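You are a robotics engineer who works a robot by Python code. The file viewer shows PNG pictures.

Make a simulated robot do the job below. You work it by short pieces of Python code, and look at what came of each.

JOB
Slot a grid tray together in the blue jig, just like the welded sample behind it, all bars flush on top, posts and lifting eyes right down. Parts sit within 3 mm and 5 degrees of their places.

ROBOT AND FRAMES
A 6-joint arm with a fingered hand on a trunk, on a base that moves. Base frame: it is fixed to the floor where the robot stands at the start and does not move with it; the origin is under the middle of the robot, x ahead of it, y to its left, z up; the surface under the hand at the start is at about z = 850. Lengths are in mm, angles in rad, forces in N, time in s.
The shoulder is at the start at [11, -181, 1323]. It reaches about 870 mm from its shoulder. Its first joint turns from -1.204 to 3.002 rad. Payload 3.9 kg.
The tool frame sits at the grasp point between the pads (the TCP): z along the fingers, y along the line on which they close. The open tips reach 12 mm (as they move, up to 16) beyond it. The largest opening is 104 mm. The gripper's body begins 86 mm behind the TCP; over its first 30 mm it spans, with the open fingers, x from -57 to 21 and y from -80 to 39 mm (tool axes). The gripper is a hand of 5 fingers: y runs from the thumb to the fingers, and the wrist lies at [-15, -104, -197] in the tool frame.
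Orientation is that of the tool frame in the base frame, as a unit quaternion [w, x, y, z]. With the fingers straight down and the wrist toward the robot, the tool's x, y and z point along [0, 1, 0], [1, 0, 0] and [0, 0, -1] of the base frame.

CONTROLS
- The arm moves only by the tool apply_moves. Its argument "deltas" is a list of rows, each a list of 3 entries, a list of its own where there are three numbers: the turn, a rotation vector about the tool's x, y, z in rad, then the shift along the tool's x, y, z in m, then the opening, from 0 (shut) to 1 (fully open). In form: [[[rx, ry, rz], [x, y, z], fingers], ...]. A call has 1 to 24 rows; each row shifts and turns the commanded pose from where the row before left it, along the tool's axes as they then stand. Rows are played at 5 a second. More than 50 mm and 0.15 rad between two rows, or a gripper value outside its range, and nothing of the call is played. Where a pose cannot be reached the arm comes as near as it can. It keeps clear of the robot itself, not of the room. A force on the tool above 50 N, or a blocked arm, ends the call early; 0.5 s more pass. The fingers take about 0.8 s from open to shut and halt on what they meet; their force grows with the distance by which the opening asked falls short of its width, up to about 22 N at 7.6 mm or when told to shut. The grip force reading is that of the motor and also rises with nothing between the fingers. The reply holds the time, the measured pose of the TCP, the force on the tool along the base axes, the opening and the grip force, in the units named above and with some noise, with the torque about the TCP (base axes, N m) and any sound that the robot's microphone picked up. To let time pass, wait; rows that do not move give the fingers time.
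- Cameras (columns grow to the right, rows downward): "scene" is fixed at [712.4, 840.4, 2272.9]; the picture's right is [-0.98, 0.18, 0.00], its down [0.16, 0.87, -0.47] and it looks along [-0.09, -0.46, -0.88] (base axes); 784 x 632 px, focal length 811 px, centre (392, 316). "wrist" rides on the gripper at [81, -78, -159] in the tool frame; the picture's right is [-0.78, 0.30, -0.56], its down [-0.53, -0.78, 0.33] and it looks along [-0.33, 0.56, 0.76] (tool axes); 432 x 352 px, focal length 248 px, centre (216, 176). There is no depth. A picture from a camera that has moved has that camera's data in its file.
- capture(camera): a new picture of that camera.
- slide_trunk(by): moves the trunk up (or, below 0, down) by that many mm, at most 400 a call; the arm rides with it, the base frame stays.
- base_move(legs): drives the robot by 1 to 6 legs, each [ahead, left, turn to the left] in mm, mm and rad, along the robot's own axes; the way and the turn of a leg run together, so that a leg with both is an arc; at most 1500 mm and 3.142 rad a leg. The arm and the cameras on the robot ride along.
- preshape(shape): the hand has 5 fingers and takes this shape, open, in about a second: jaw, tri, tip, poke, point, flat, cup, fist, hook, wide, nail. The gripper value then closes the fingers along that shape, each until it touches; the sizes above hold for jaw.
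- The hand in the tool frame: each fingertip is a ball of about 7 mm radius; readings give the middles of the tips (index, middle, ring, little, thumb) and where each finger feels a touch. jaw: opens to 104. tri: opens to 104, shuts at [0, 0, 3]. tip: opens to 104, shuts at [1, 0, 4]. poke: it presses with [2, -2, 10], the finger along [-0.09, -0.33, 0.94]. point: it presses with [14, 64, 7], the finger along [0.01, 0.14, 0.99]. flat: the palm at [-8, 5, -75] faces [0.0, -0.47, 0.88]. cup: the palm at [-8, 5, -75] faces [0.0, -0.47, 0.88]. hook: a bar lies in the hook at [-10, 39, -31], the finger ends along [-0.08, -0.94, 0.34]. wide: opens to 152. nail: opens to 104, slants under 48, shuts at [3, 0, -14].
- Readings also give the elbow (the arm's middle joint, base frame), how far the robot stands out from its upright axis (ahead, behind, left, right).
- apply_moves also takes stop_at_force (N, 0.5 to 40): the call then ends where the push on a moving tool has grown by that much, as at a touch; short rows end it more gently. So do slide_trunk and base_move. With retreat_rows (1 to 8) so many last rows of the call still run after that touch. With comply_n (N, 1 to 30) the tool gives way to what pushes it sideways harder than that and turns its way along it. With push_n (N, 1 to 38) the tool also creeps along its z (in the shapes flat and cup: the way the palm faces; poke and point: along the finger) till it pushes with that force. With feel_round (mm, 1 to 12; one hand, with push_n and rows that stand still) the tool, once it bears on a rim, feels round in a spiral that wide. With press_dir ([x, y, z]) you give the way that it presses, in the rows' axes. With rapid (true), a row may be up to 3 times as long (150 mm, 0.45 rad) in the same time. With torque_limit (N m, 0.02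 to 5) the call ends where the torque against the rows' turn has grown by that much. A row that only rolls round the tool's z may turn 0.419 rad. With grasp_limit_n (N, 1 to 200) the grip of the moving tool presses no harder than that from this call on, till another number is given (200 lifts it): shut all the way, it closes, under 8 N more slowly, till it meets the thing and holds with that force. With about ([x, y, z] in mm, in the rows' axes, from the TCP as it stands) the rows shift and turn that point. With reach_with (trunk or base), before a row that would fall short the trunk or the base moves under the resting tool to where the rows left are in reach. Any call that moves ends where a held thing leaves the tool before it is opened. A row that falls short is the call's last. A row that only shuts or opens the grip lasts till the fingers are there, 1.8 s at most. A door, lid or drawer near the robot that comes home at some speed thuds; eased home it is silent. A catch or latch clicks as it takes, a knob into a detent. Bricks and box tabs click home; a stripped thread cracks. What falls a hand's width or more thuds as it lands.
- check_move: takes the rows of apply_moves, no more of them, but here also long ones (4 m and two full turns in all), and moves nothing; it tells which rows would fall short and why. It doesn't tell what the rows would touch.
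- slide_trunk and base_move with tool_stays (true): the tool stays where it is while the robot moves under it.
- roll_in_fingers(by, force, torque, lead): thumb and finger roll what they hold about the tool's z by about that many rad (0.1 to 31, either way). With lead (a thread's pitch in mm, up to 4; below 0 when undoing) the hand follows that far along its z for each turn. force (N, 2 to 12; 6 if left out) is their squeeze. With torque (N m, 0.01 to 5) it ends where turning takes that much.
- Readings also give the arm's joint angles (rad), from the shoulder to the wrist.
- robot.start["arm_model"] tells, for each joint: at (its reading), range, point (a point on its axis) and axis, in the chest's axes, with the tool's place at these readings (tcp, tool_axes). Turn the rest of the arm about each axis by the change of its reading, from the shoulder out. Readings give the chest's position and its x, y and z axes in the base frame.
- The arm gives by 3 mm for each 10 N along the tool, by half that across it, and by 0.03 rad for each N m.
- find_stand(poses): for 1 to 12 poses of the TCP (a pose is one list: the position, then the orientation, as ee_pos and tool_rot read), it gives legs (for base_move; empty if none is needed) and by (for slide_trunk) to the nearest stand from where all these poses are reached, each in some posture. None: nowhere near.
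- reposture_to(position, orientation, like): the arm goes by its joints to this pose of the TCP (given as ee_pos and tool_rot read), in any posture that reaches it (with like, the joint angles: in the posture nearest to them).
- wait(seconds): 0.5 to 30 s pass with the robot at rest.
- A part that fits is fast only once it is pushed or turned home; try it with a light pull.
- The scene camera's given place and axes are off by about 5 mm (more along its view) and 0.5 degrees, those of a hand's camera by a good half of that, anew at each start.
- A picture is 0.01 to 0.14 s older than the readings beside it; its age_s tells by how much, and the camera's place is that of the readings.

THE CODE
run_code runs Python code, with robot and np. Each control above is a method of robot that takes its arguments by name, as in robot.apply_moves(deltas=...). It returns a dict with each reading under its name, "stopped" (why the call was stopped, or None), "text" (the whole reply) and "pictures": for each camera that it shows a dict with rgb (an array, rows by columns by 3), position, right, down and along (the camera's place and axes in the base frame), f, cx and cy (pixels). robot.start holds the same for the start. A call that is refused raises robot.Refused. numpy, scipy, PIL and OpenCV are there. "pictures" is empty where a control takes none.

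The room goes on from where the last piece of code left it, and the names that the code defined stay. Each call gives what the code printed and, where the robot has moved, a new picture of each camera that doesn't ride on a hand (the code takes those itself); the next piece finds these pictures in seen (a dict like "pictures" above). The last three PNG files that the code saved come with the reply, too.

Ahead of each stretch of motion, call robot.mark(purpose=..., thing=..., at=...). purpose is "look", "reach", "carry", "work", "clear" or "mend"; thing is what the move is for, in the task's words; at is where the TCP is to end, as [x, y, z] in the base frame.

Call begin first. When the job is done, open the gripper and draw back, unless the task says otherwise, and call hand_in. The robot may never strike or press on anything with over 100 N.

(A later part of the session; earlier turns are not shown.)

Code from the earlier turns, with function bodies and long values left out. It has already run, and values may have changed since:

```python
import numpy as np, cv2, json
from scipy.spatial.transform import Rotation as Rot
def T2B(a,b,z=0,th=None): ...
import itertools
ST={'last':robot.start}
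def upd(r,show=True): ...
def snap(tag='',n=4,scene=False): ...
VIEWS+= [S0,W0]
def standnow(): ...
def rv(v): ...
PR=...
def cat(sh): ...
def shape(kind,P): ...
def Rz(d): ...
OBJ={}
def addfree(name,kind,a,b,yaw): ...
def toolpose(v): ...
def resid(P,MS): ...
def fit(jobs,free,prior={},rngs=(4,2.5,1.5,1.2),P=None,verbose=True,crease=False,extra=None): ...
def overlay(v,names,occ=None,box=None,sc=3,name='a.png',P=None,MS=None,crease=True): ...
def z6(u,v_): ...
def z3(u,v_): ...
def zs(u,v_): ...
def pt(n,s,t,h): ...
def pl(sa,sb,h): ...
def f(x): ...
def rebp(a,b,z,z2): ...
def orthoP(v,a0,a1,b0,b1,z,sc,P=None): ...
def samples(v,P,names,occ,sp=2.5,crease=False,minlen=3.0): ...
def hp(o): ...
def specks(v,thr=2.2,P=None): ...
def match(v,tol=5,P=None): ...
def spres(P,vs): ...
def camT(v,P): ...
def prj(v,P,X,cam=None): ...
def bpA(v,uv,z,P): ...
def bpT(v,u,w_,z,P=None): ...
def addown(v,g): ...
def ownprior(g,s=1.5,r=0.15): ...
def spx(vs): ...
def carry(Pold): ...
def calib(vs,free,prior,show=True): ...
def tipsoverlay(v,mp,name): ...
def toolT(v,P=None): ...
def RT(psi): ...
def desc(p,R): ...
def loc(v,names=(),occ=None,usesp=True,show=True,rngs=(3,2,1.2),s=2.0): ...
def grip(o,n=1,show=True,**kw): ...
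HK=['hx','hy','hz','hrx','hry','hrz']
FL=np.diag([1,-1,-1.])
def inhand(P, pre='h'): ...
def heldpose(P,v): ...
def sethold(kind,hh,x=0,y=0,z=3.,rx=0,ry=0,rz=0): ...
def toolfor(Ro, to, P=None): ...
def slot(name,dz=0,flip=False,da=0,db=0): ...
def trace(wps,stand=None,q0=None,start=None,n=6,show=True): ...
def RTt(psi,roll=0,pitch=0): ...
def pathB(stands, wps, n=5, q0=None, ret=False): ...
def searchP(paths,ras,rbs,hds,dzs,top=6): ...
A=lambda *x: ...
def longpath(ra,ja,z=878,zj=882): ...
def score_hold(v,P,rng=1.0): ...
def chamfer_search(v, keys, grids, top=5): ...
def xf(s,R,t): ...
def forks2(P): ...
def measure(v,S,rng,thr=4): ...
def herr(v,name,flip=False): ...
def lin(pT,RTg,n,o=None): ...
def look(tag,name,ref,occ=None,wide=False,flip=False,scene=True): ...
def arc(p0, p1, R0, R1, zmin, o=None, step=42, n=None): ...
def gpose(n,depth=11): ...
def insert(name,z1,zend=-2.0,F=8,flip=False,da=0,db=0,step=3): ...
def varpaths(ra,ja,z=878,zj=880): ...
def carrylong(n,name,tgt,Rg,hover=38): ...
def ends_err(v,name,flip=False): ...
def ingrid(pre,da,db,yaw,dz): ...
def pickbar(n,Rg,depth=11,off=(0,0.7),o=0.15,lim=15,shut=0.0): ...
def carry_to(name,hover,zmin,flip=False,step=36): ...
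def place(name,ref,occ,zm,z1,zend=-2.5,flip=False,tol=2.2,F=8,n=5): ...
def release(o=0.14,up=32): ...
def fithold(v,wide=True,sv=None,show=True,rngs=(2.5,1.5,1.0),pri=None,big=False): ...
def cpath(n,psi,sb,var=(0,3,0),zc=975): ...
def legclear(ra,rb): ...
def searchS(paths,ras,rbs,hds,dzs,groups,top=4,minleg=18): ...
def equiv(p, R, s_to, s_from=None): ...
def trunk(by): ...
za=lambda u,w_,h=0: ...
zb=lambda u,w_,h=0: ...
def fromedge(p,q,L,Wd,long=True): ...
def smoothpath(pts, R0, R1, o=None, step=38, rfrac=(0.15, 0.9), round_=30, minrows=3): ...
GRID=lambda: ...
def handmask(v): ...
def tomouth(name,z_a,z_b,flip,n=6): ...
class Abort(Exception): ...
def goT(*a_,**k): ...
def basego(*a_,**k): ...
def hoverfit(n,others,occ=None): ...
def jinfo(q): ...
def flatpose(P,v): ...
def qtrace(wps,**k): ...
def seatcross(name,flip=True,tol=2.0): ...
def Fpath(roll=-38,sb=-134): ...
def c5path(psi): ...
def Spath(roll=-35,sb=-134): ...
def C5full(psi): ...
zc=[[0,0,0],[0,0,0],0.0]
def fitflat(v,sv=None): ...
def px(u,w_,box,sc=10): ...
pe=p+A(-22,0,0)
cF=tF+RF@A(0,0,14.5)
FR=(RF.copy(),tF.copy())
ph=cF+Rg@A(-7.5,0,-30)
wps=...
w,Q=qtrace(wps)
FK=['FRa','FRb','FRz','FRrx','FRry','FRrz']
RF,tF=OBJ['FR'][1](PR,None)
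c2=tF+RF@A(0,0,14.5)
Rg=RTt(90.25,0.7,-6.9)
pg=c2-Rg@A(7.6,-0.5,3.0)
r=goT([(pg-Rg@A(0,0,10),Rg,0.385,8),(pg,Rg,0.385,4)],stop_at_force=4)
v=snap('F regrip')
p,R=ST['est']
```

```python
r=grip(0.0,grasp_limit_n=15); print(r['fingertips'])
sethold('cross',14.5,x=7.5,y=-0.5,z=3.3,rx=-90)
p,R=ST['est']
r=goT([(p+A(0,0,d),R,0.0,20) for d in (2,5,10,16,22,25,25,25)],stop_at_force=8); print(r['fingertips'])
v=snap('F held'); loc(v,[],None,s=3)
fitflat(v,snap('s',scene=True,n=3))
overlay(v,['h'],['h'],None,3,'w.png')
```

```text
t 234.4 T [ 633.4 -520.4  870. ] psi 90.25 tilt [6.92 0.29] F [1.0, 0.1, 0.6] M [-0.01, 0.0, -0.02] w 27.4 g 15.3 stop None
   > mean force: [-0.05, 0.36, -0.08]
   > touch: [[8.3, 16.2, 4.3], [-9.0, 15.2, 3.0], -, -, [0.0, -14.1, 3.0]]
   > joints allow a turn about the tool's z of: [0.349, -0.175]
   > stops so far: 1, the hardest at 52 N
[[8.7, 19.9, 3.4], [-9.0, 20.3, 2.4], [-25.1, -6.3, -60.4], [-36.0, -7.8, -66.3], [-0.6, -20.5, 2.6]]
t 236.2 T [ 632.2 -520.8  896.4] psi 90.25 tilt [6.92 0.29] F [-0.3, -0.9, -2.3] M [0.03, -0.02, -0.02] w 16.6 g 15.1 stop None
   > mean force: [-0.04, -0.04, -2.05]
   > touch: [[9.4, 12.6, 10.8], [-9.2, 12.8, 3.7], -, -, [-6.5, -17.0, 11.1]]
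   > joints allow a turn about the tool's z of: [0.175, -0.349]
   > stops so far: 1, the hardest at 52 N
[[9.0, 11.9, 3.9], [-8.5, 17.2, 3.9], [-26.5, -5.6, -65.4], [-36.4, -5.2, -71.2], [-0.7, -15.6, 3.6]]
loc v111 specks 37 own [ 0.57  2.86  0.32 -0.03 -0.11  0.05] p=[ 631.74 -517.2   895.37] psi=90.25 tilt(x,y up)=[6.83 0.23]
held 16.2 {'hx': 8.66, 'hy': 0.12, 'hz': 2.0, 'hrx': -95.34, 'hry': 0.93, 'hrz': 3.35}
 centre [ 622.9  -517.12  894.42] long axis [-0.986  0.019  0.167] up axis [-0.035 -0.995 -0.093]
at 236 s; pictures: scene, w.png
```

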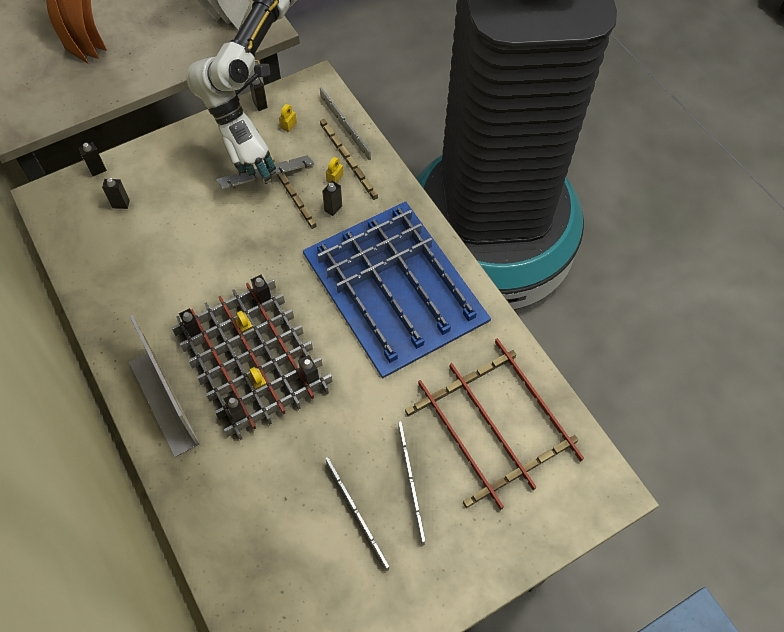

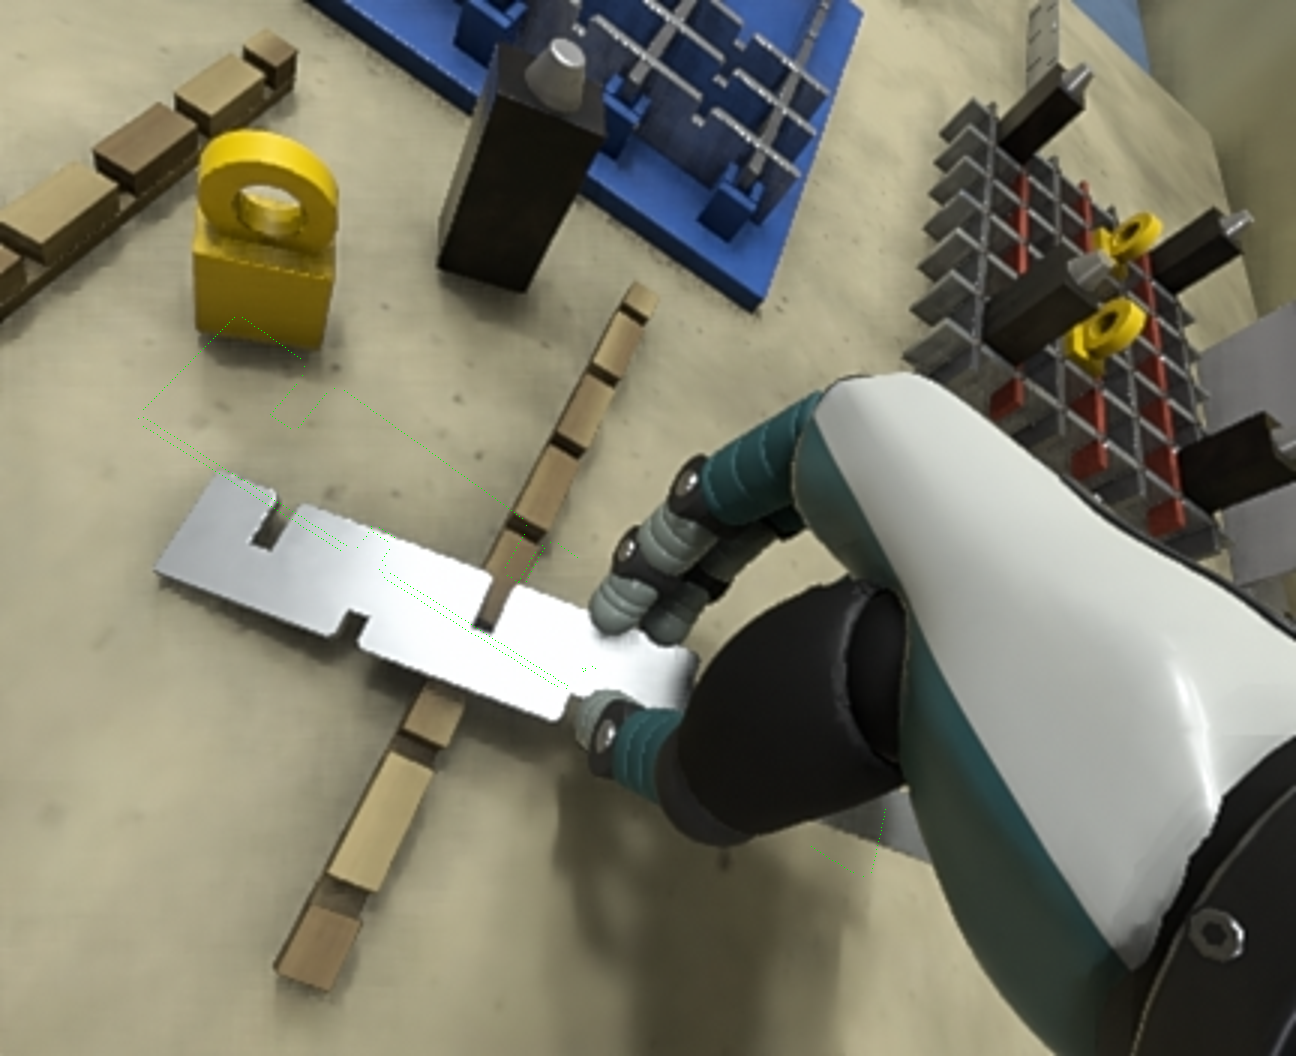

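```python
def fitany(v,R0,c0,grid,sv=None):
    # free 6-dof fit of a cross bar, from a grid of starts
    OBJ['FR']=('cross',lambda P,v_: (rv(np.radians([P['FRrx'],P['FRry'],P['FRrz']]))@R0,c0+A(P['FRa'],P['FRb'],P['FRz'])-rv(np.radians([P['FRrx'],P['FRry'],P['FRrz']]))@R0@A(0,0,14.5)))
    best=None
    for g in grid:
        P=dict(PR); P.update({k:0. for k in FK}); P.update(g)
        try: fit([(v,['FR'],['FR'])],FK,dict(FRa=5,FRb=5,FRz=5,FRrx=8,FRry=8,FRrz=8),rngs=(6,4,2.5,1.5,1),P=P,crease=True,verbose=False)
        except Exception as e: continue
        Ro,to=OBJ['FR'][1](P,None); pt,Rt=toolT(v); Rin=Rt.T@Ro; Pq=dict(P)
        rvv=np.degrees(Rot.from_matrix(Rin@FL.T).as_rotvec()); cc=Rt.T@(to+Ro@A(0,0,14.5)-pt)
        Pq.update(hx=cc[0],hy=cc[1],hz=cc[2],hrx=rvv[0],hry=rvv[1],hrz=rvv[2],hh=14.5)
        sc=score_hold(v,Pq)
        if best is None or sc>best[0]: best=(sc,Pq)
    for k in FK+HK+['hh']: PR[k]=float(best[1][k])
    Ro,to=OBJ['FR'][1](PR,None); c=to+Ro@A(0,0,14.5)
    print('score',round(best[0],1),'centre',c.round(2),'long',Ro[:,0].round(3),'up',Ro[:,2].round(3),'ends z',(c+110*Ro[:,0])[2].round(1),(c-110*Ro[:,0])[2].round(1),{k:round(PR[k],1) for k in HK}); return Ro,c
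R0=np.column_stack([A(-1,0,0),A(0,0,-1),A(0,-1,0)]); print(np.linalg.det(R0),FR[0].round(2))
Ro,c=fitany(v,FR[0],A(624,-517,885),[dict(FRry=ry,FRrz=rz,FRz=z_,FRrx=rx) for ry in (-12,-18,-24) for rz in (0,5,10) for z_ in (0,) for rx in (-8,8)])
overlay(v,['FR'],['FR'],None,3,'w.png')
```

```text
1.0 [[-0.99 -0.12  0.  ]
 [-0.01  0.02 -1.  ]
 [ 0.12 -0.99 -0.02]]
score 121.3 centre [ 624.86 -521.    883.93] long [-0.965 -0.018 -0.26 ] up [ 0.066 -0.982 -0.178] ends z 855.4 912.5 {'hx': 5.5, 'hy': -3.8, 'hz': 12.2, 'hrx': -99.1, 'hry': -15.2, 'hrz': -19.8}
at 236 s; pictures: w.png
```

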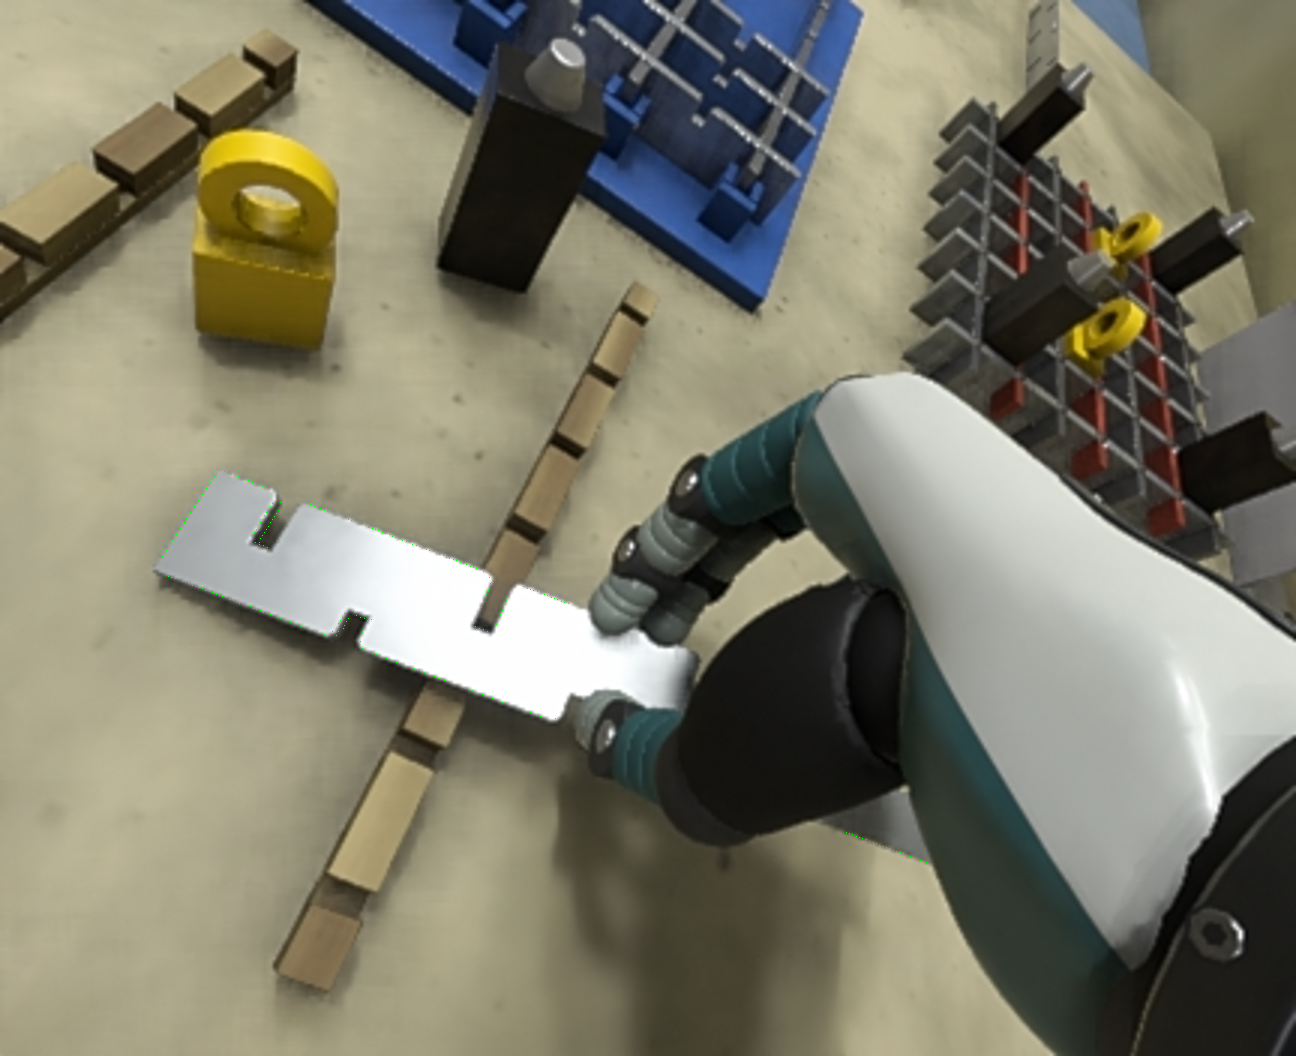

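```python
p,R=ST['est']; pc=p+R@A(0,0,11)
wps=[]
for dz,dp in ((1.5,0),(3.5,0.5),(5.5,2),(8,4.5),(10.5,7.5),(13,10.5),(15,12.5),(16,13.5),(16,13.5)):
    Ri=R@rv(np.radians([0,dp,0])); wps.append((pc+A(0,0,-dz)-Ri@A(0,0,11),Ri,0.0,20))
print(desc(*wps[-1][:2])); w,Q=qtrace(wps)
if w>0.1:
    r=goT(wps,stop_at_force=6); print(r['fingertips'])
    v=snap('F lowered'); loc(v,[],None,s=3)
    Ro,c=fitany(v,FR[0],A(624,-520,868),[dict(FRry=ry,FRrz=rz,FRrx=rx) for ry in (0,-6) for rz in (-5,0,5) for rx in (-8,0,8)])
    overlay(v,['FR'],['FR'],None,3,'w.png')
```

```text
p=[ 634.25 -517.19  878.76] psi=90.25 tilt(x,y up)=[19.92  0.23]
margin -0.41 q1max 1.28 maxstep 0.35 rows 9 end q [ 0.69  1.02  0.    0.52  1.45 -1.65 -1.18]
at 236 s; pictures: none, as the robot has not moved
```

```python
wps=[]
for dz,dp in ((1.5,0),(3.5,0.3),(5.5,1),(8,2.2),(10.5,3.6),(13,5),(15,6),(16,6.5),(16,6.5)):
    Ri=R@rv(np.radians([0,dp,0])); wps.append((pc+A(0,0,-dz)-Ri@A(0,0,11),Ri,0.0,20))
print(desc(*wps[-1][:2])); w,Q=qtrace(wps)
if w>0.1:
    r=goT(wps,stop_at_force=6); print(r['fingertips'])
    v=snap('F lowered'); loc(v,[],None,s=3)
    Ro,c=fitany(v,FR[0],A(624,-520,868),[dict(FRry=ry,FRrz=rz,FRrx=rx) for ry in (0,-6) for rz in (-5,0,5) for rx in (-8,0,8)])
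    overlay(v,['FR'],['FR'],None,3,'w.png')
```

```text
p=[ 632.97 -517.19  879.15] psi=90.25 tilt(x,y up)=[13.22  0.23]
margin 0.43 q1max 1.28 maxstep 0.08 rows 9 end q [ 0.42  1.11  0.    0.78  1.65 -1.47 -1.12]
t 238.5 T [ 634.7 -520.7  881.5] psi 90.21 tilt [12.9  0.3] F [0.0, 0.8, -0.3] M [0.01, 0.02, -0.03] w 1.4 g 2.7 stop stopped in row 9: the held thing left the tool; the commanded pose is now the measured one
   > joints allow a turn about the tool's z of: [0.524, 0.0]
   > stops so far: 1, the hardest at 52 N
   > stopped in row 9: the held thing left the tool; the commanded pose is now the measured one
[[8.8, 6.7, 4.3], [-9.1, 6.4, 3.2], [-24.3, -7.8, -56.6], [-35.5, -7.5, -61.6], [0.1, -8.4, 3.5]]
loc v113 specks 38 own [ 0.19  2.59 -0.51  0.03 -0.08 -0.  ] p=[ 634.19 -517.67  880.6 ] psi=90.26 tilt(x,y up)=[12.81  0.38]
score 164.2 centre [ 625.97 -523.89  867.81] long [-0.99  -0.061  0.125] up [ 0.059 -0.998 -0.022] ends z 881.5 854.1 {'hx': 5.2, 'hy': -6.3, 'hz': 14.3, 'hrx': -90.2, 'hry': -2.0, 'hrz': -7.0}
at 238 s; pictures: scene, w.png
```

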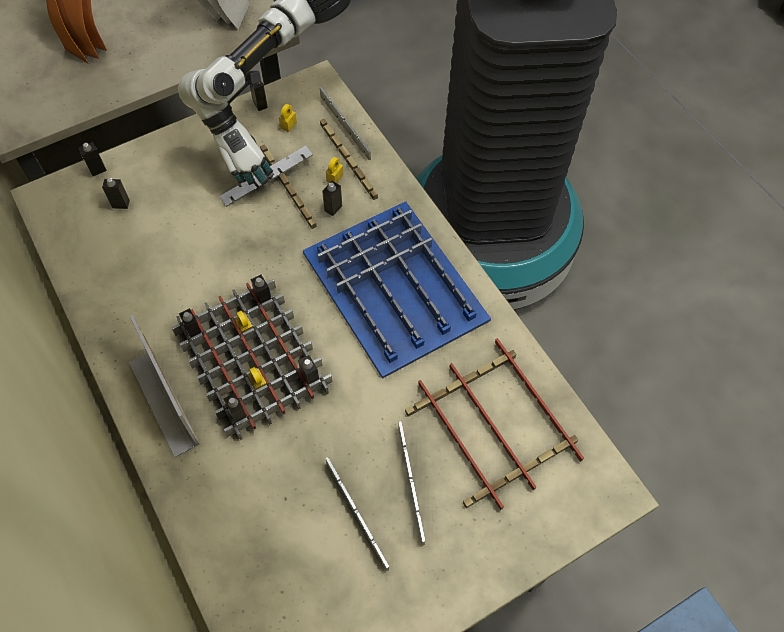

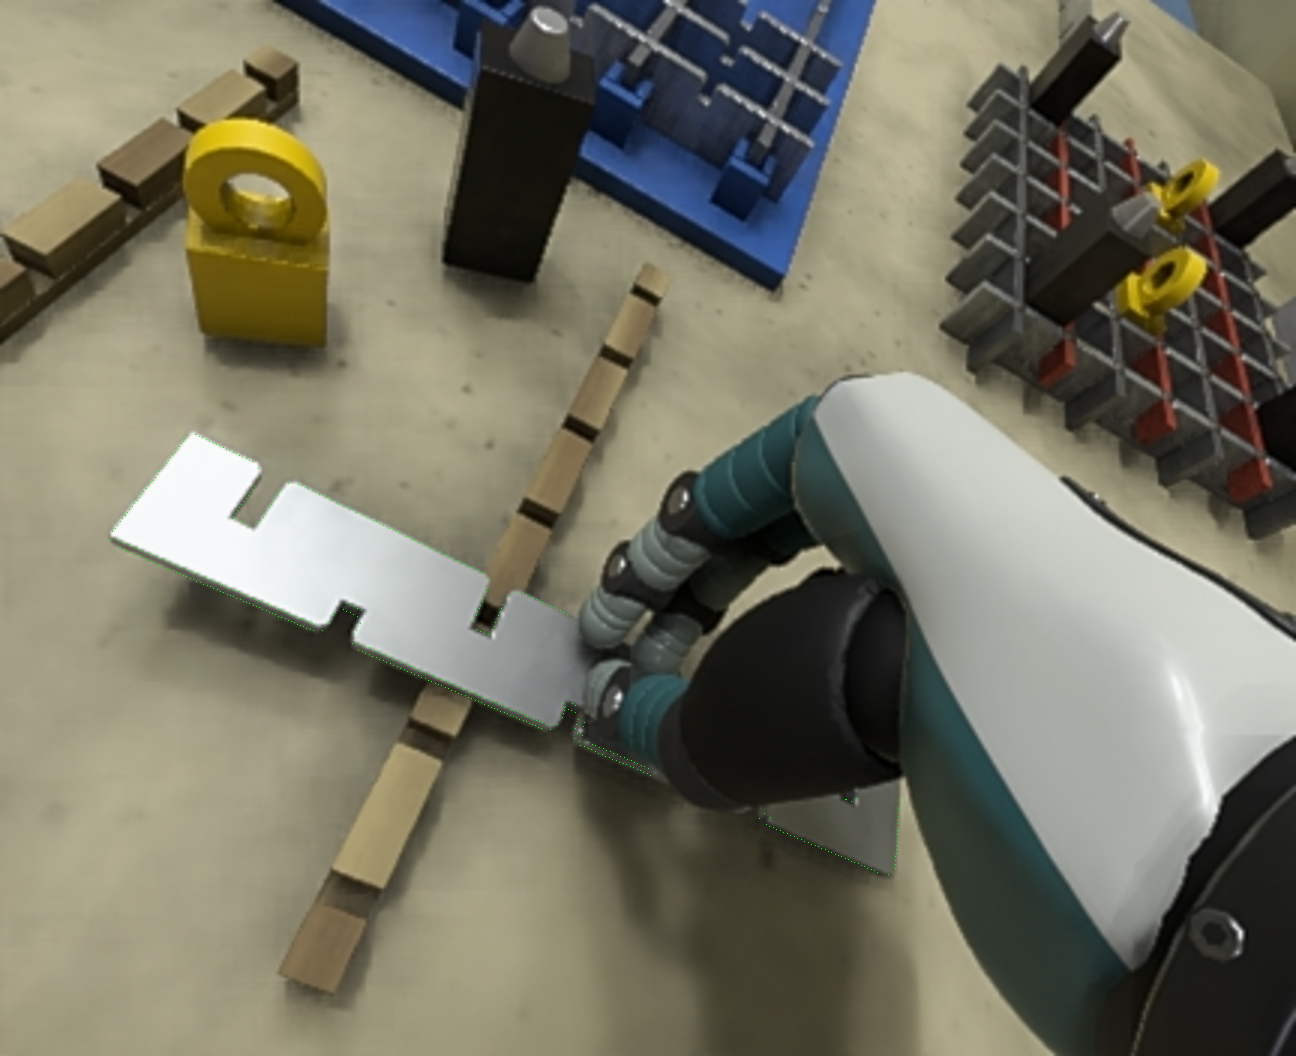

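```python
FRc=c.copy(); FRc[2]=867.2; yaw=np.degrees(np.arctan2(-Ro[1,0],-Ro[0,0])); print(yaw)
Rg=RTt(90+yaw,0.5,-6.9); pg=FRc-Rg@A(-0.2,0.0,0.3); p,R=ST['est']; ST['open']=0.02
ph=pg-Rg@A(0,0,15); d=Rot.from_matrix(R.T@Rg).as_rotvec()
wps=[(p+(ph-p)*f_+A(0,0,u),R@rv(d*f_),0.385,20) for f_,u in ((0.15,1.5),(0.5,1.5),(0.85,0.5),(1,0))]+[(pg-Rg@A(0,0,11),Rg,0.385,20),(pg,Rg,0.385,4)]
w,Q=qtrace(wps)
r=goT(wps,stop_at_force=4)
v=snap('F regrip2'); loc(v,['FR'],['FR'],s=3)
p,R=ST['est']; print('bar centre in tool',(R.T@(FRc-p)).round(2),r['fingertips'])
overlay(v,['FR'],['FR'],None,3,'w.png')
```

```text
3.5386718531865893
margin 0.48 q1max 1.24 maxstep 0.11 rows 6 end q [ 0.12  1.21  0.    1.    1.86 -1.25 -1.15]
t 240.5 T [ 624.5 -526.4  868.5] psi 93.64 tilt [7.04 0.4 ] F [0.4, -0.4, 0.3] M [0.01, -0.01, -0.01] w 39.8 g 0.1 stop None
   > joints allow a turn about the tool's z of: [0.349, -0.175]
   > stops so far: 1, the hardest at 52 N
loc v114 specks 30 own [-0.07  3.38  0.62 -0.02 -0.09  0.04] p=[ 624.54 -523.45  867.51] psi=93.62 tilt(x,y up)=[6.96 0.43]
bar centre in tool [-1.43 -0.53  0.13] [[8.9, 27.0, 4.4], [-7.9, 27.5, 3.8], [-24.3, -7.8, -56.6], [-35.5, -7.5, -61.6], [-0.5, -28.1, 3.2]]
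at 241 s; pictures: scene, w.png
```

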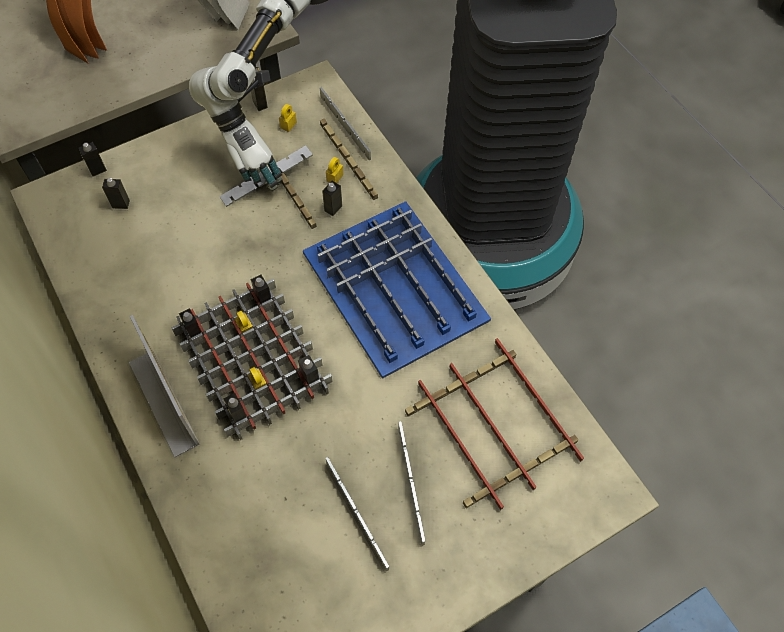

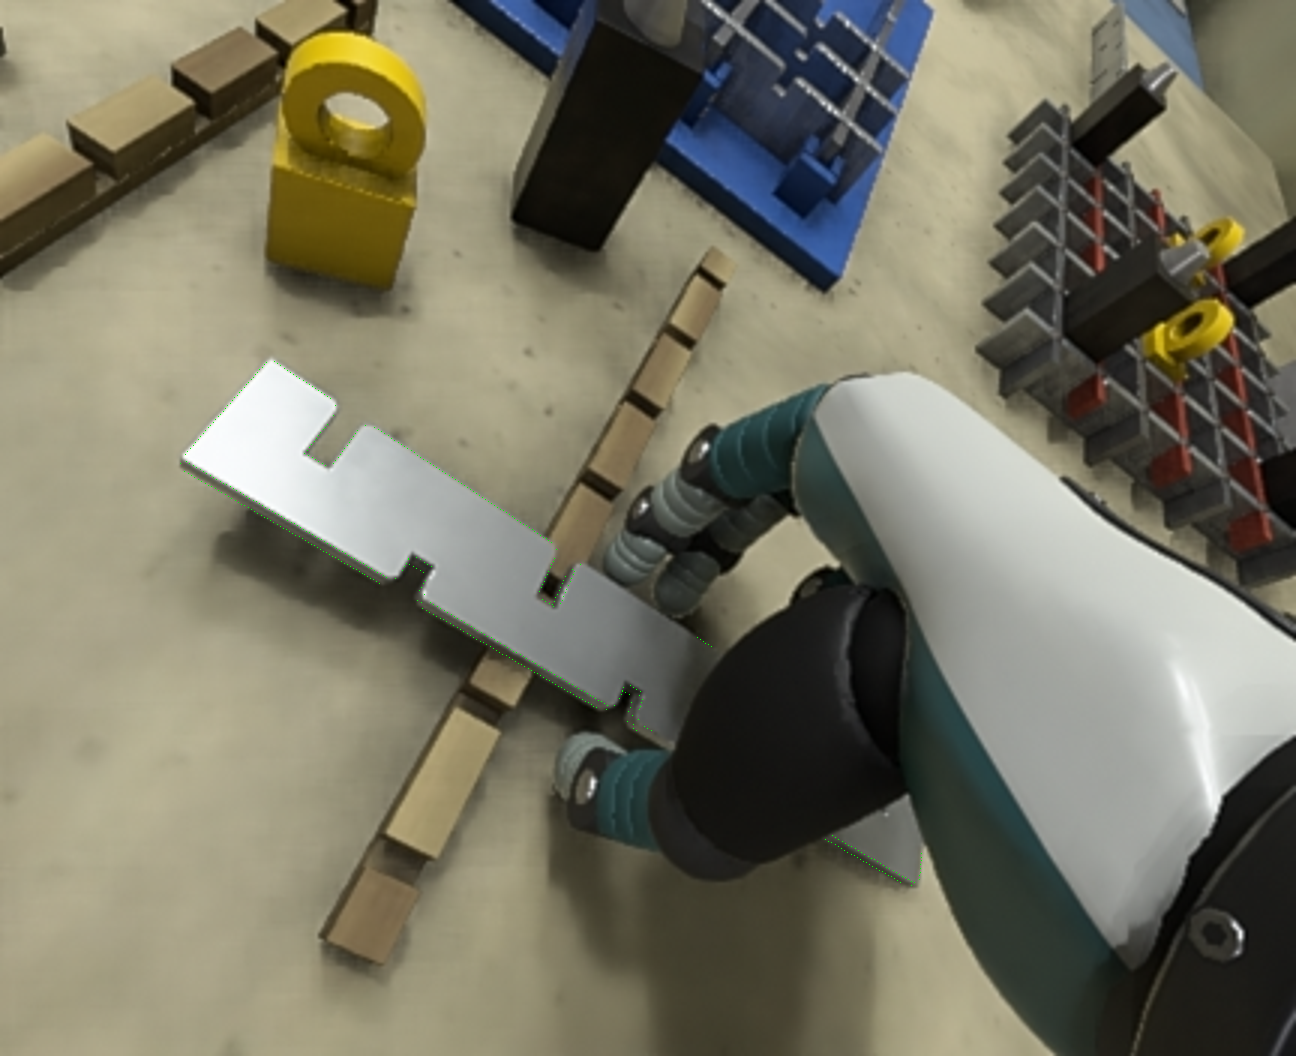

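```python
r=upd(robot.apply_moves(deltas=[[[0,0,0],[-0.0011,0,0],0.33],zc,zc],grasp_limit_n=10)); ST['open']=0.0; print(r['fingertips'])
print([k for k in r.keys()])
c_=robot.capture(camera='wrist'); print(c_.keys()); print(c_['text'][:600])
```

```text
t 242.0 T [ 628.2 -526.9  868.3] psi 93.64 tilt [7.04 0.4 ] F [1.4, 0.8, 0.0] M [0.07, -0.02, 0.02] w 24.6 g 9.7 stop None
   > mean force: [-0.03, 0.54, 0.07]
   > touch: [[8.7, 15.6, 3.6], [-9.4, 14.3, 2.6], -, -, [1.0, -15.1, 2.5]]
   > joints allow a turn about the tool's z of: [0.349, -0.175]
   > stops so far: 1, the hardest at 52 N
[[9.1, 20.0, 4.4], [-8.9, 19.2, 3.2], [-25.0, -7.6, -59.2], [-36.2, -7.6, -65.0], [-0.8, -18.9, 3.9]]
['stopped', 'text', 't', 'ee_pos', 'tool_rot', 'force', 'mean force', 'ft_torque', 'gripper_width', 'grasp_force', 'shape', 'fingertips', 'touch', 'joint angles', 'elbow', "joints allow a turn about the tool's z of", 'trunk travel left (down, up)', 'robot x, y, heading', 'stands out', 'chest position', 'chest axes', 'stops so far', 'pictures']
dict_keys(['stopped', 'text', 'taken', 'pictures'])
taken
at 242 s; pictures: scene
```

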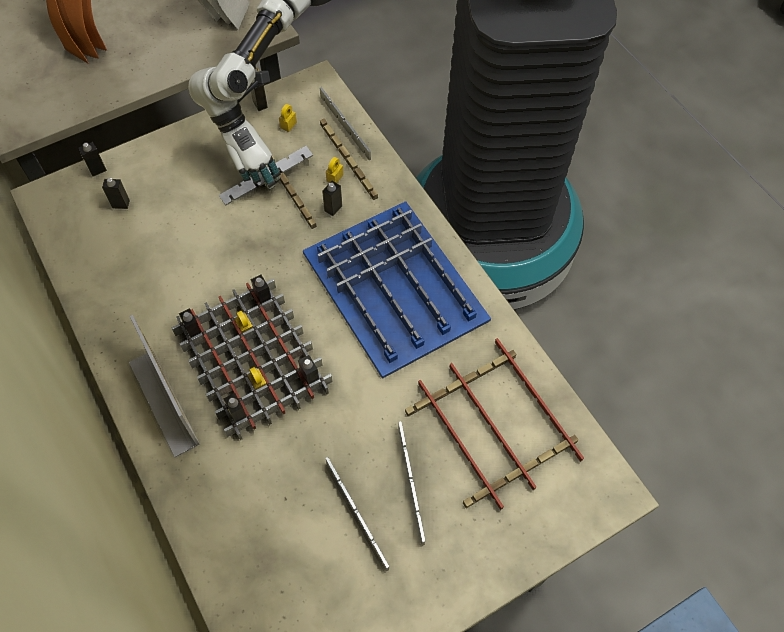

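```python
sethold('cross',14.5,x=0,y=0,z=0.3,rx=-90)
v=snap('F shut2'); loc(v,[],None,s=3); fitflat(v)
p,R=ST['est']
r=goT([(p+A(0,0,d),R,0.0,20) for d in (2,5,10,16,22,25,25)]); print(r['fingertips'])
v=snap('F held2'); loc(v,[],None,s=3)
fitflat(v,snap('s',scene=True,n=3))
overlay(v,['h'],['h'],None,3,'w.png')
```

```text
loc v115 specks 28 own [ 0.26  2.83 -0.14 -0.16 -0.13  0.04] p=[ 625.99 -523.09  867.47] psi=93.63 tilt(x,y up)=[6.94 0.43]
held 192.3 {'hx': 0.64, 'hy': -2.49, 'hz': -0.18, 'hrx': -91.14, 'hry': -1.37, 'hrz': 1.39}
 centre [ 625.53 -525.62  867.71] long axis [-0.992 -0.033  0.122] up axis [ 0.03  -0.999 -0.024]
t 243.7 T [ 627.2 -526.4  892.6] psi 93.64 tilt [7.04 0.4 ] F [-0.1, 0.0, -2.3] M [-0.02, 0.03, -0.01] w 23.3 g 10.0 stop None
   > touch: [[8.6, 14.5, 4.6], [-9.0, 13.8, 4.3], -, -, [0.6, -14.7, 2.9]]
   > joints allow a turn about the tool's z of: [0.175, -0.349]
   > stops so far: 1, the hardest at 52 N
[[9.2, 19.6, 5.2], [-8.5, 19.1, 3.2], [-25.2, -5.9, -64.5], [-37.4, -6.3, -70.1], [-0.6, -20.1, 3.2]]
loc v116 specks 28 own [-0.24  3.73  1.29 -0.04 -0.2   0.03] p=[ 626.73 -523.64  892.9 ] psi=93.60 tilt(x,y up)=[6.91 0.41]
held 167.6 {'hx': 1.06, 'hy': -2.42, 'hz': 0.81, 'hrx': -90.45, 'hry': -1.98, 'hrz': 1.72}
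 centre [ 625.74 -526.12  892.21] long axis [-0.993 -0.022  0.118] up axis [ 0.021 -1.    -0.01 ]
at 244 s; pictures: scene, w.png
```

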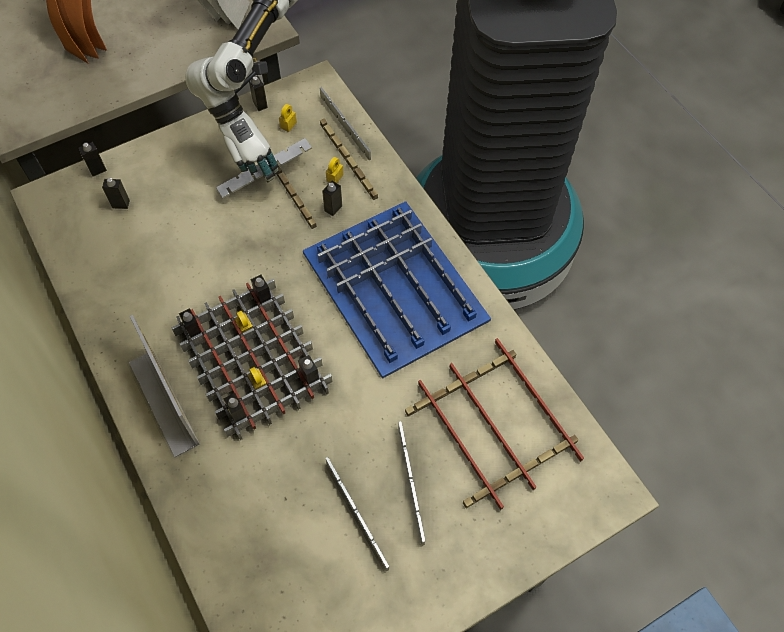

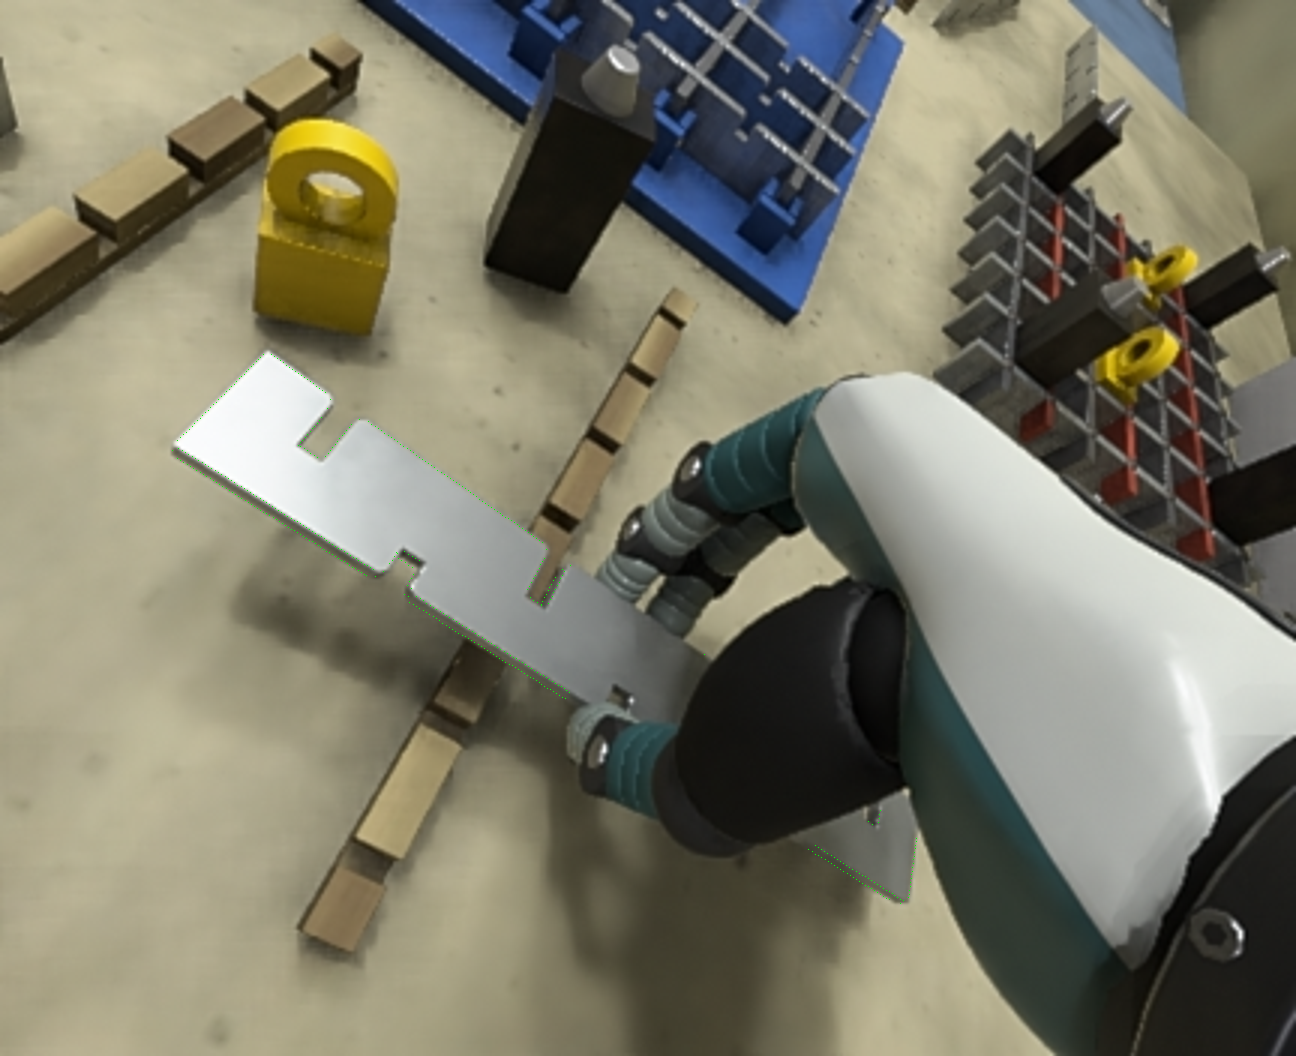

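```python
def Spath(roll=-35,sb=-134): return [(A(540,-170,962),RTt(90,-8)),(A(520,sb,920),RTt(90,roll)),(A(520,sb,895),RTt(90,roll)),(A(520,sb,930),RT(90)),(A(520,-154,880),RTt(86,4,3))]
st=list(itertools.product([-150,-100,-50,0,40,80],[-600,-540,-480,-420,-360,-300,-240],[0.7,0.85,1.0,1.12,1.25,1.4],[-62]))
M=pathB(st,Spath()); o=np.argsort(-M.min(1))[:16]
M5=pathB([st[i] for i in o],C5full(181.6)); 
for k,i in enumerate(o): print(st[i],M[i].round(2),'C5',M5[k].round(2))
```

```text
(-50, -540, 1.4, -62) [0.6  0.28 0.29 0.41 0.53] C5 [-2.57 -2.26 -2.61 -2.88 -2.53 -0.03]
(-150, -360, 1.12, -62) [0.48 0.28 0.27 0.38 0.62] C5 [-1.22 -1.29 -1.78 -1.57 -1.52  0.54]
(-100, -420, 1.12, -62) [0.42 0.25 0.32 0.34 0.41] C5 [-1.8  -1.37 -1.71 -1.94 -1.68  0.39]
(-100, -480, 1.4, -62) [0.28 0.24 0.31 0.48 0.49] C5 [-2.12 -1.86 -2.44 -2.92 -2.68  0.68]
(-50, -480, 1.12, -62) [0.34 0.29 0.23 0.33 0.25] C5 [-1.88 -1.58 -1.9  -2.07 -2.62 -3.37]
(-100, -300, 0.7, -62) [0.22 0.27 0.26 0.27 0.29] C5 [-0.52  0.16 -0.56 -0.58 -0.05  0.36]
(40, -600, 1.4, -62) [0.4  0.26 0.33 0.34 0.22] C5 [-1.84 -1.62 -1.91 -2.14 -1.85 -1.29]
(-150, -300, 1.0, -62) [0.42 0.21 0.28 0.33 0.57] C5 [-1.42 -1.07 -1.51 -1.43 -1.78 -3.04]
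(-150, -360, 1.25, -62) [0.22 0.21 0.27 0.4  0.28] C5 [-3.25 -1.69 -2.   -2.38 -2.13  0.75]
(0, -540, 1.25, -62) [0.36 0.24 0.32 0.33 0.21] C5 [-1.76 -1.37 -1.88 -2.16 -1.75 -0.11]
(-150, -240, 0.85, -62) [0.32 0.2  0.27 0.28 0.49] C5 [-0.86 -0.54 -0.96 -0.85 -0.61  0.46]
(-50, -360, 0.7, -62) [0.19 0.26 0.3  0.26 0.19] C5 [-0.6   0.19 -0.7  -0.69  0.06  0.21]
(-50, -420, 1.0, -62) [0.28 0.18 0.25 0.26 0.21] C5 [-1.8  -1.5  -1.83 -1.97 -2.8  -3.54]
(-50, -480, 1.25, -62) [0.49 0.18 0.24 0.33 0.41] C5 [-2.03 -1.6  -1.81 -2.38 -2.04 -0.03]
(-100, -360, 1.0, -62) [0.36 0.17 0.24 0.28 0.38] C5 [-1.75 -1.26 -1.86 -2.16 -2.22 -3.26]
(-100, -420, 1.25, -62) [0.61 0.17 0.23 0.4  0.75] C5 [-2.17 -1.69 -2.28 -2.29 -2.    0.02]
at 244 s; pictures: none, as the robot has not moved
```

```python
s0=standnow(); SN=(-95,-430,1.12); print(pathB([SN+(-62,)],Spath()).round(2))
pe,Re=equiv(A(528,-160,950),RTt(91.5,-4),SN+(s0[3],)); print(desc(pe,Re))
p,R=ST['est']
wps=smoothpath([p,A(630,-505,940),A(625,-450,966),A(560,-330,964),pe],R,Re,o=0.0,step=32,rfrac=(0.1,0.95))
w,Q=qtrace(wps); print(Q.round(2))
```

```text
[[0.4  0.27 0.28 0.34 0.39]]
p=[ 537.13 -291.84  950.  ] psi=91.40 tilt(x,y up)=[ 0. -4.]
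margin 0.5 q1max 1.34 maxstep 0.13 rows 13 end q [ 0.51  0.75  0.    1.53  1.   -1.51 -0.46]
[[ 0.06  1.29  0.    1.07  1.95 -1.23 -1.1 ]
 [ 0.06  1.31  0.    1.09  1.95 -1.24 -1.08]
 [ 0.07  1.34  0.    1.13  1.95 -1.24 -1.02]
 [ 0.13  1.33  0.    1.2   1.87 -1.25 -0.93]
 [ 0.22  1.28  0.    1.25  1.74 -1.29 -0.83]
 [ 0.27  1.22  0.    1.33  1.63 -1.31 -0.73]
 [ 0.31  1.16  0.    1.4   1.53 -1.32 -0.64]
 [ 0.35  1.08  0.    1.46  1.41 -1.36 -0.57]
 [ 0.4   0.99  0.    1.5   1.28 -1.41 -0.51]
 [ 0.45  0.89  0.    1.52  1.16 -1.46 -0.47]
 [ 0.48  0.81  0.    1.53  1.06 -1.49 -0.46]
 [ 0.5   0.76  0.    1.53  1.01 -1.5  -0.46]
 [ 0.51  0.75  0.    1.53  1.   -1.51 -0.46]]
at 244 s; pictures: none, as the robot has not moved
```

```python
robot.mark(purpose='mend',thing='fallen cross bar',at=T2B(520,-134,897).tolist())
r=goT(wps); print(r['fingertips'])
r=basego(*SN); print(r['fingertips'])
v=snap('F over'); loc(v,GRID(),GRID()+['h'],s=6,rngs=(5,3,2,1.2))
fitflat(v,snap('s',scene=True,n=2))
overlay(v,GRID()+['h'],GRID()+['h'],None,3,'w.png')
```

```text
t 246.7 T [ 536.9 -295.   952.1] psi 91.06 tilt [ 0.12 -3.82] F [0.6, -0.2, -2.2] M [-0.03, -0.01, 0.0] w 23.1 g 10.3 stop None
   > touch: [[8.7, 14.1, 3.1], [-8.2, 13.1, 3.9], -, -, [0.1, -16.3, 2.9]]
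   > joints allow a turn about the tool's z of: [2.443, -1.047]
   > stops so far: 1, the hardest at 52 N
[[9.0, 17.8, 3.7], [-7.9, 18.8, 4.2], [-25.7, -4.4, -66.1], [-37.4, -6.3, -70.1], [-0.6, -20.1, 3.2]]
t 248.6 T [ 527.1 -160.1  951.8] psi 91.28 tilt [ 0.12 -3.82] F [0.6, 0.1, -1.8] M [0.0, -0.01, 0.02] w 23.1 g 9.9 stop None
   > touch: [[8.9, 14.1, 4.3], [-7.8, 13.0, 4.0], -, -, [-0.5, -15.9, 3.5]]
   > stops so far: 1, the hardest at 52 N
stand [ -93.34 -427.99    1.12  -62.3 ] p=[ 529.08 -156.64  950.  ] psi=91.62 tilt(x,y up)=[ 0. -4.]
[[9.0, 17.8, 3.7], [-7.6, 17.7, 4.0], [-25.7, -4.4, -66.1], [-37.4, -6.3, -70.1], [-0.6, -20.1, 3.2]]
loc v118 specks 22 own [ 0.63  1.68 -0.89  0.23 -0.06 -0.06] p=[ 527.47 -157.68  950.6 ] psi=91.35 tilt(x,y up)=[ 0.15 -3.59]
held 181.1 {'hx': 1.11, 'hy': -3.29, 'hz': 0.69, 'hrx': -92.95, 'hry': -0.15, 'hrz': 2.34}
 centre [ 526.44 -161.02  950.12] long axis [-1.     0.005  0.026] up axis [-0.005 -1.     0.011]
at 249 s; pictures: scene, w.png
```

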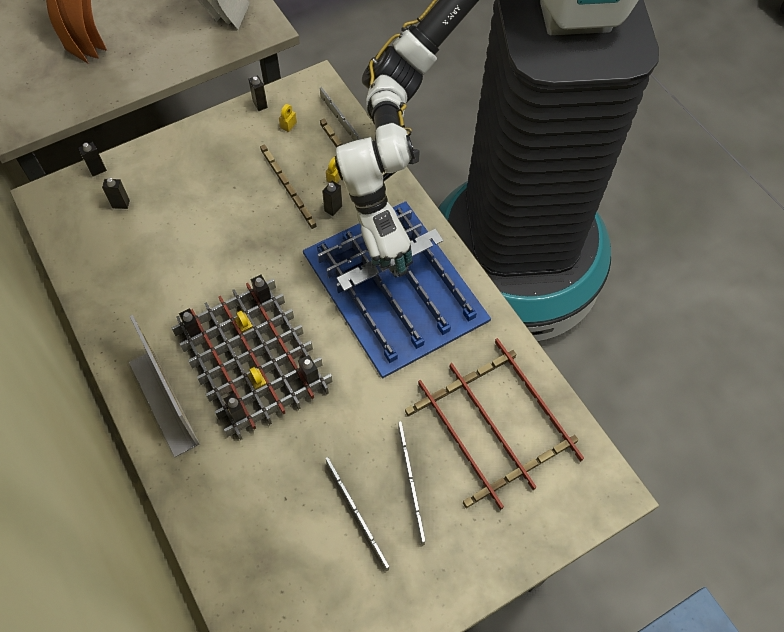

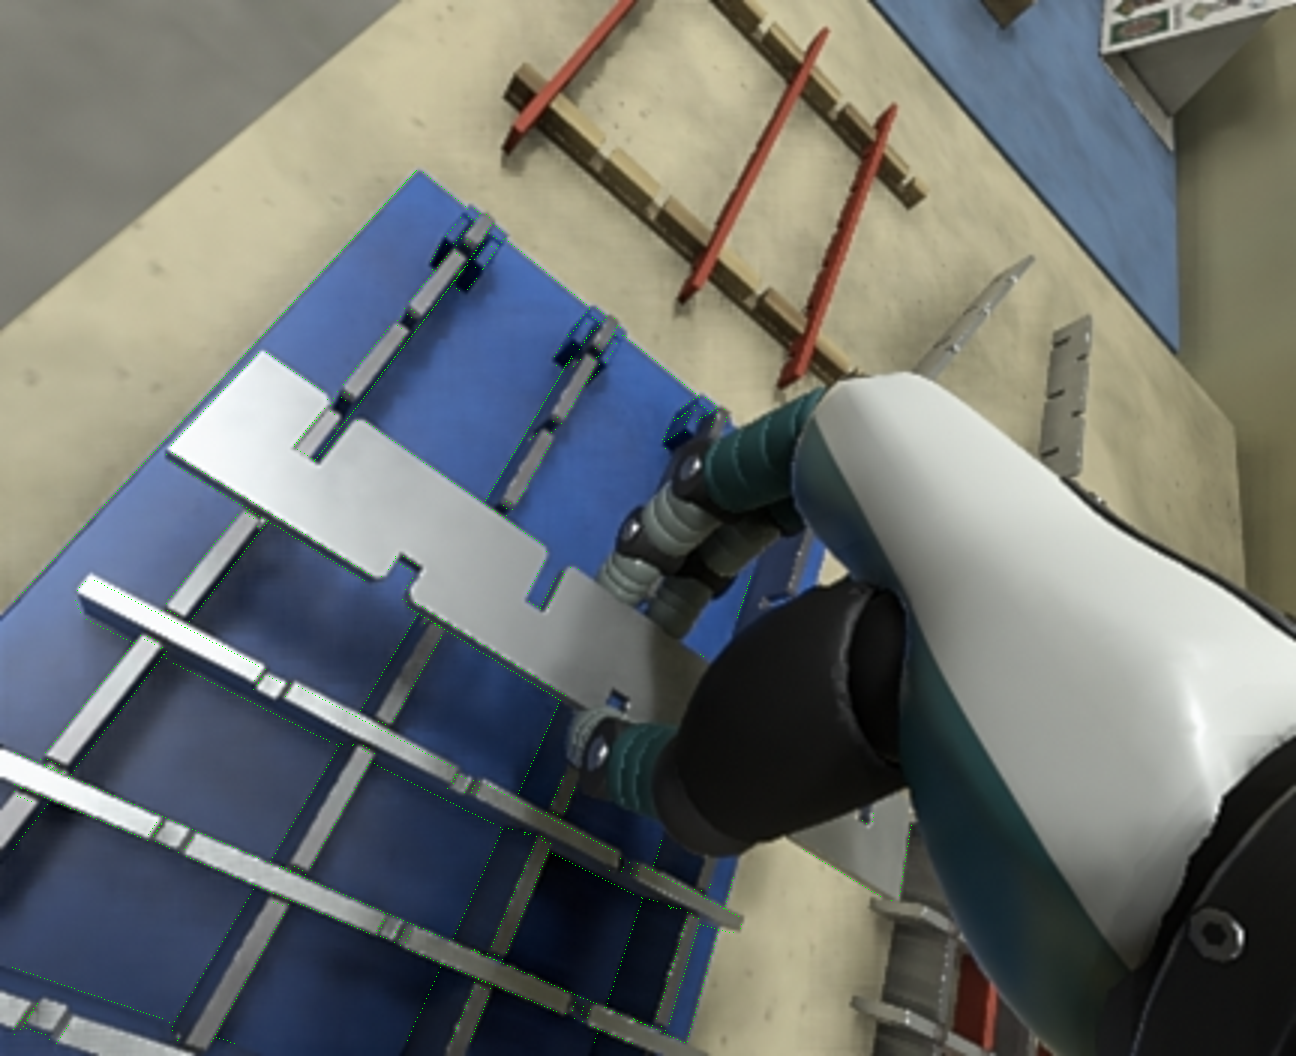

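```python
def bptool(v_,u,w_,x):
    p_,R_=toolT(v_); a_=bpT(v_,u,w_,800.); b_=bpT(v_,u,w_,900.); a_=R_.T@(a_-p_); b_=R_.T@(b_-p_); t=(x-a_[0])/(b_[0]-a_[0]); return (a_+t*(b_-a_)).round(1)
v98=VIEWS[98]
print('folded middle PIP',bptool(v98,745/3,533/3,-3),'DIP',bptool(v98,715/3,625/3,-2))
print('index PIP',bptool(v,690/3,467/3,17),'DIP',bptool(v,632/3,530/3,16),'thumb IP',bptool(v,598/3,752/3,9))
def tilted(phi,zc,b=-135.,name='jC3'):
    R0,t0=slot(name,flip=True); Rj=slot('jG1')[0]
    Ro=R0@rv(np.radians([-phi,0,0]))
    cj=t0+R0@A(0,0,0); c=A(cj[0]-(b-cj[1])*np.tan(np.radians(0.25)),b,zc)
    return Ro,c-Ro@A(0,0,14.5)
Ro,to=tilted(52,909); print(Ro.round(3)); pT,RTg=toolfor(Ro,to); print(desc(pT,RTg),RTg.round(3))
p,R=ST['est']; wps=smoothpath([p,pT],R,RTg,o=0.0,rfrac=(0,0.95)); w,Q=qtrace(wps+[toolfor(*tilted(52,895))]); print(Q[:,5].round(2))
```

```text
folded middle PIP [ -3.   31.8 -28.9] DIP [ -2.    3.9 -29. ]
index PIP [ 17.   39.9 -27.3] DIP [16.  29.8 -4.9] thumb IP [  9.  -30.8 -16. ]
[[-1.     0.003  0.003]
 [-0.004 -0.616 -0.788]
 [ 0.    -0.788  0.616]]
p=[ 520.75 -132.02  907.37] psi=92.28 tilt(x,y up)=[ -0.07 -37.56] [[-0.999 -0.03   0.028]
 [-0.041  0.755 -0.655]
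 [-0.001 -0.656 -0.755]]
margin 0.17 q1max 0.74 maxstep 0.22 rows 9 end q [ 1.08  0.29  0.    0.52  0.09 -1.65 -0.74]
[-1.53 -1.64 -1.73 -1.79 -1.8  -1.77 -1.71 -1.7  -1.65]
at 249 s; pictures: none, as the robot has not moved
```

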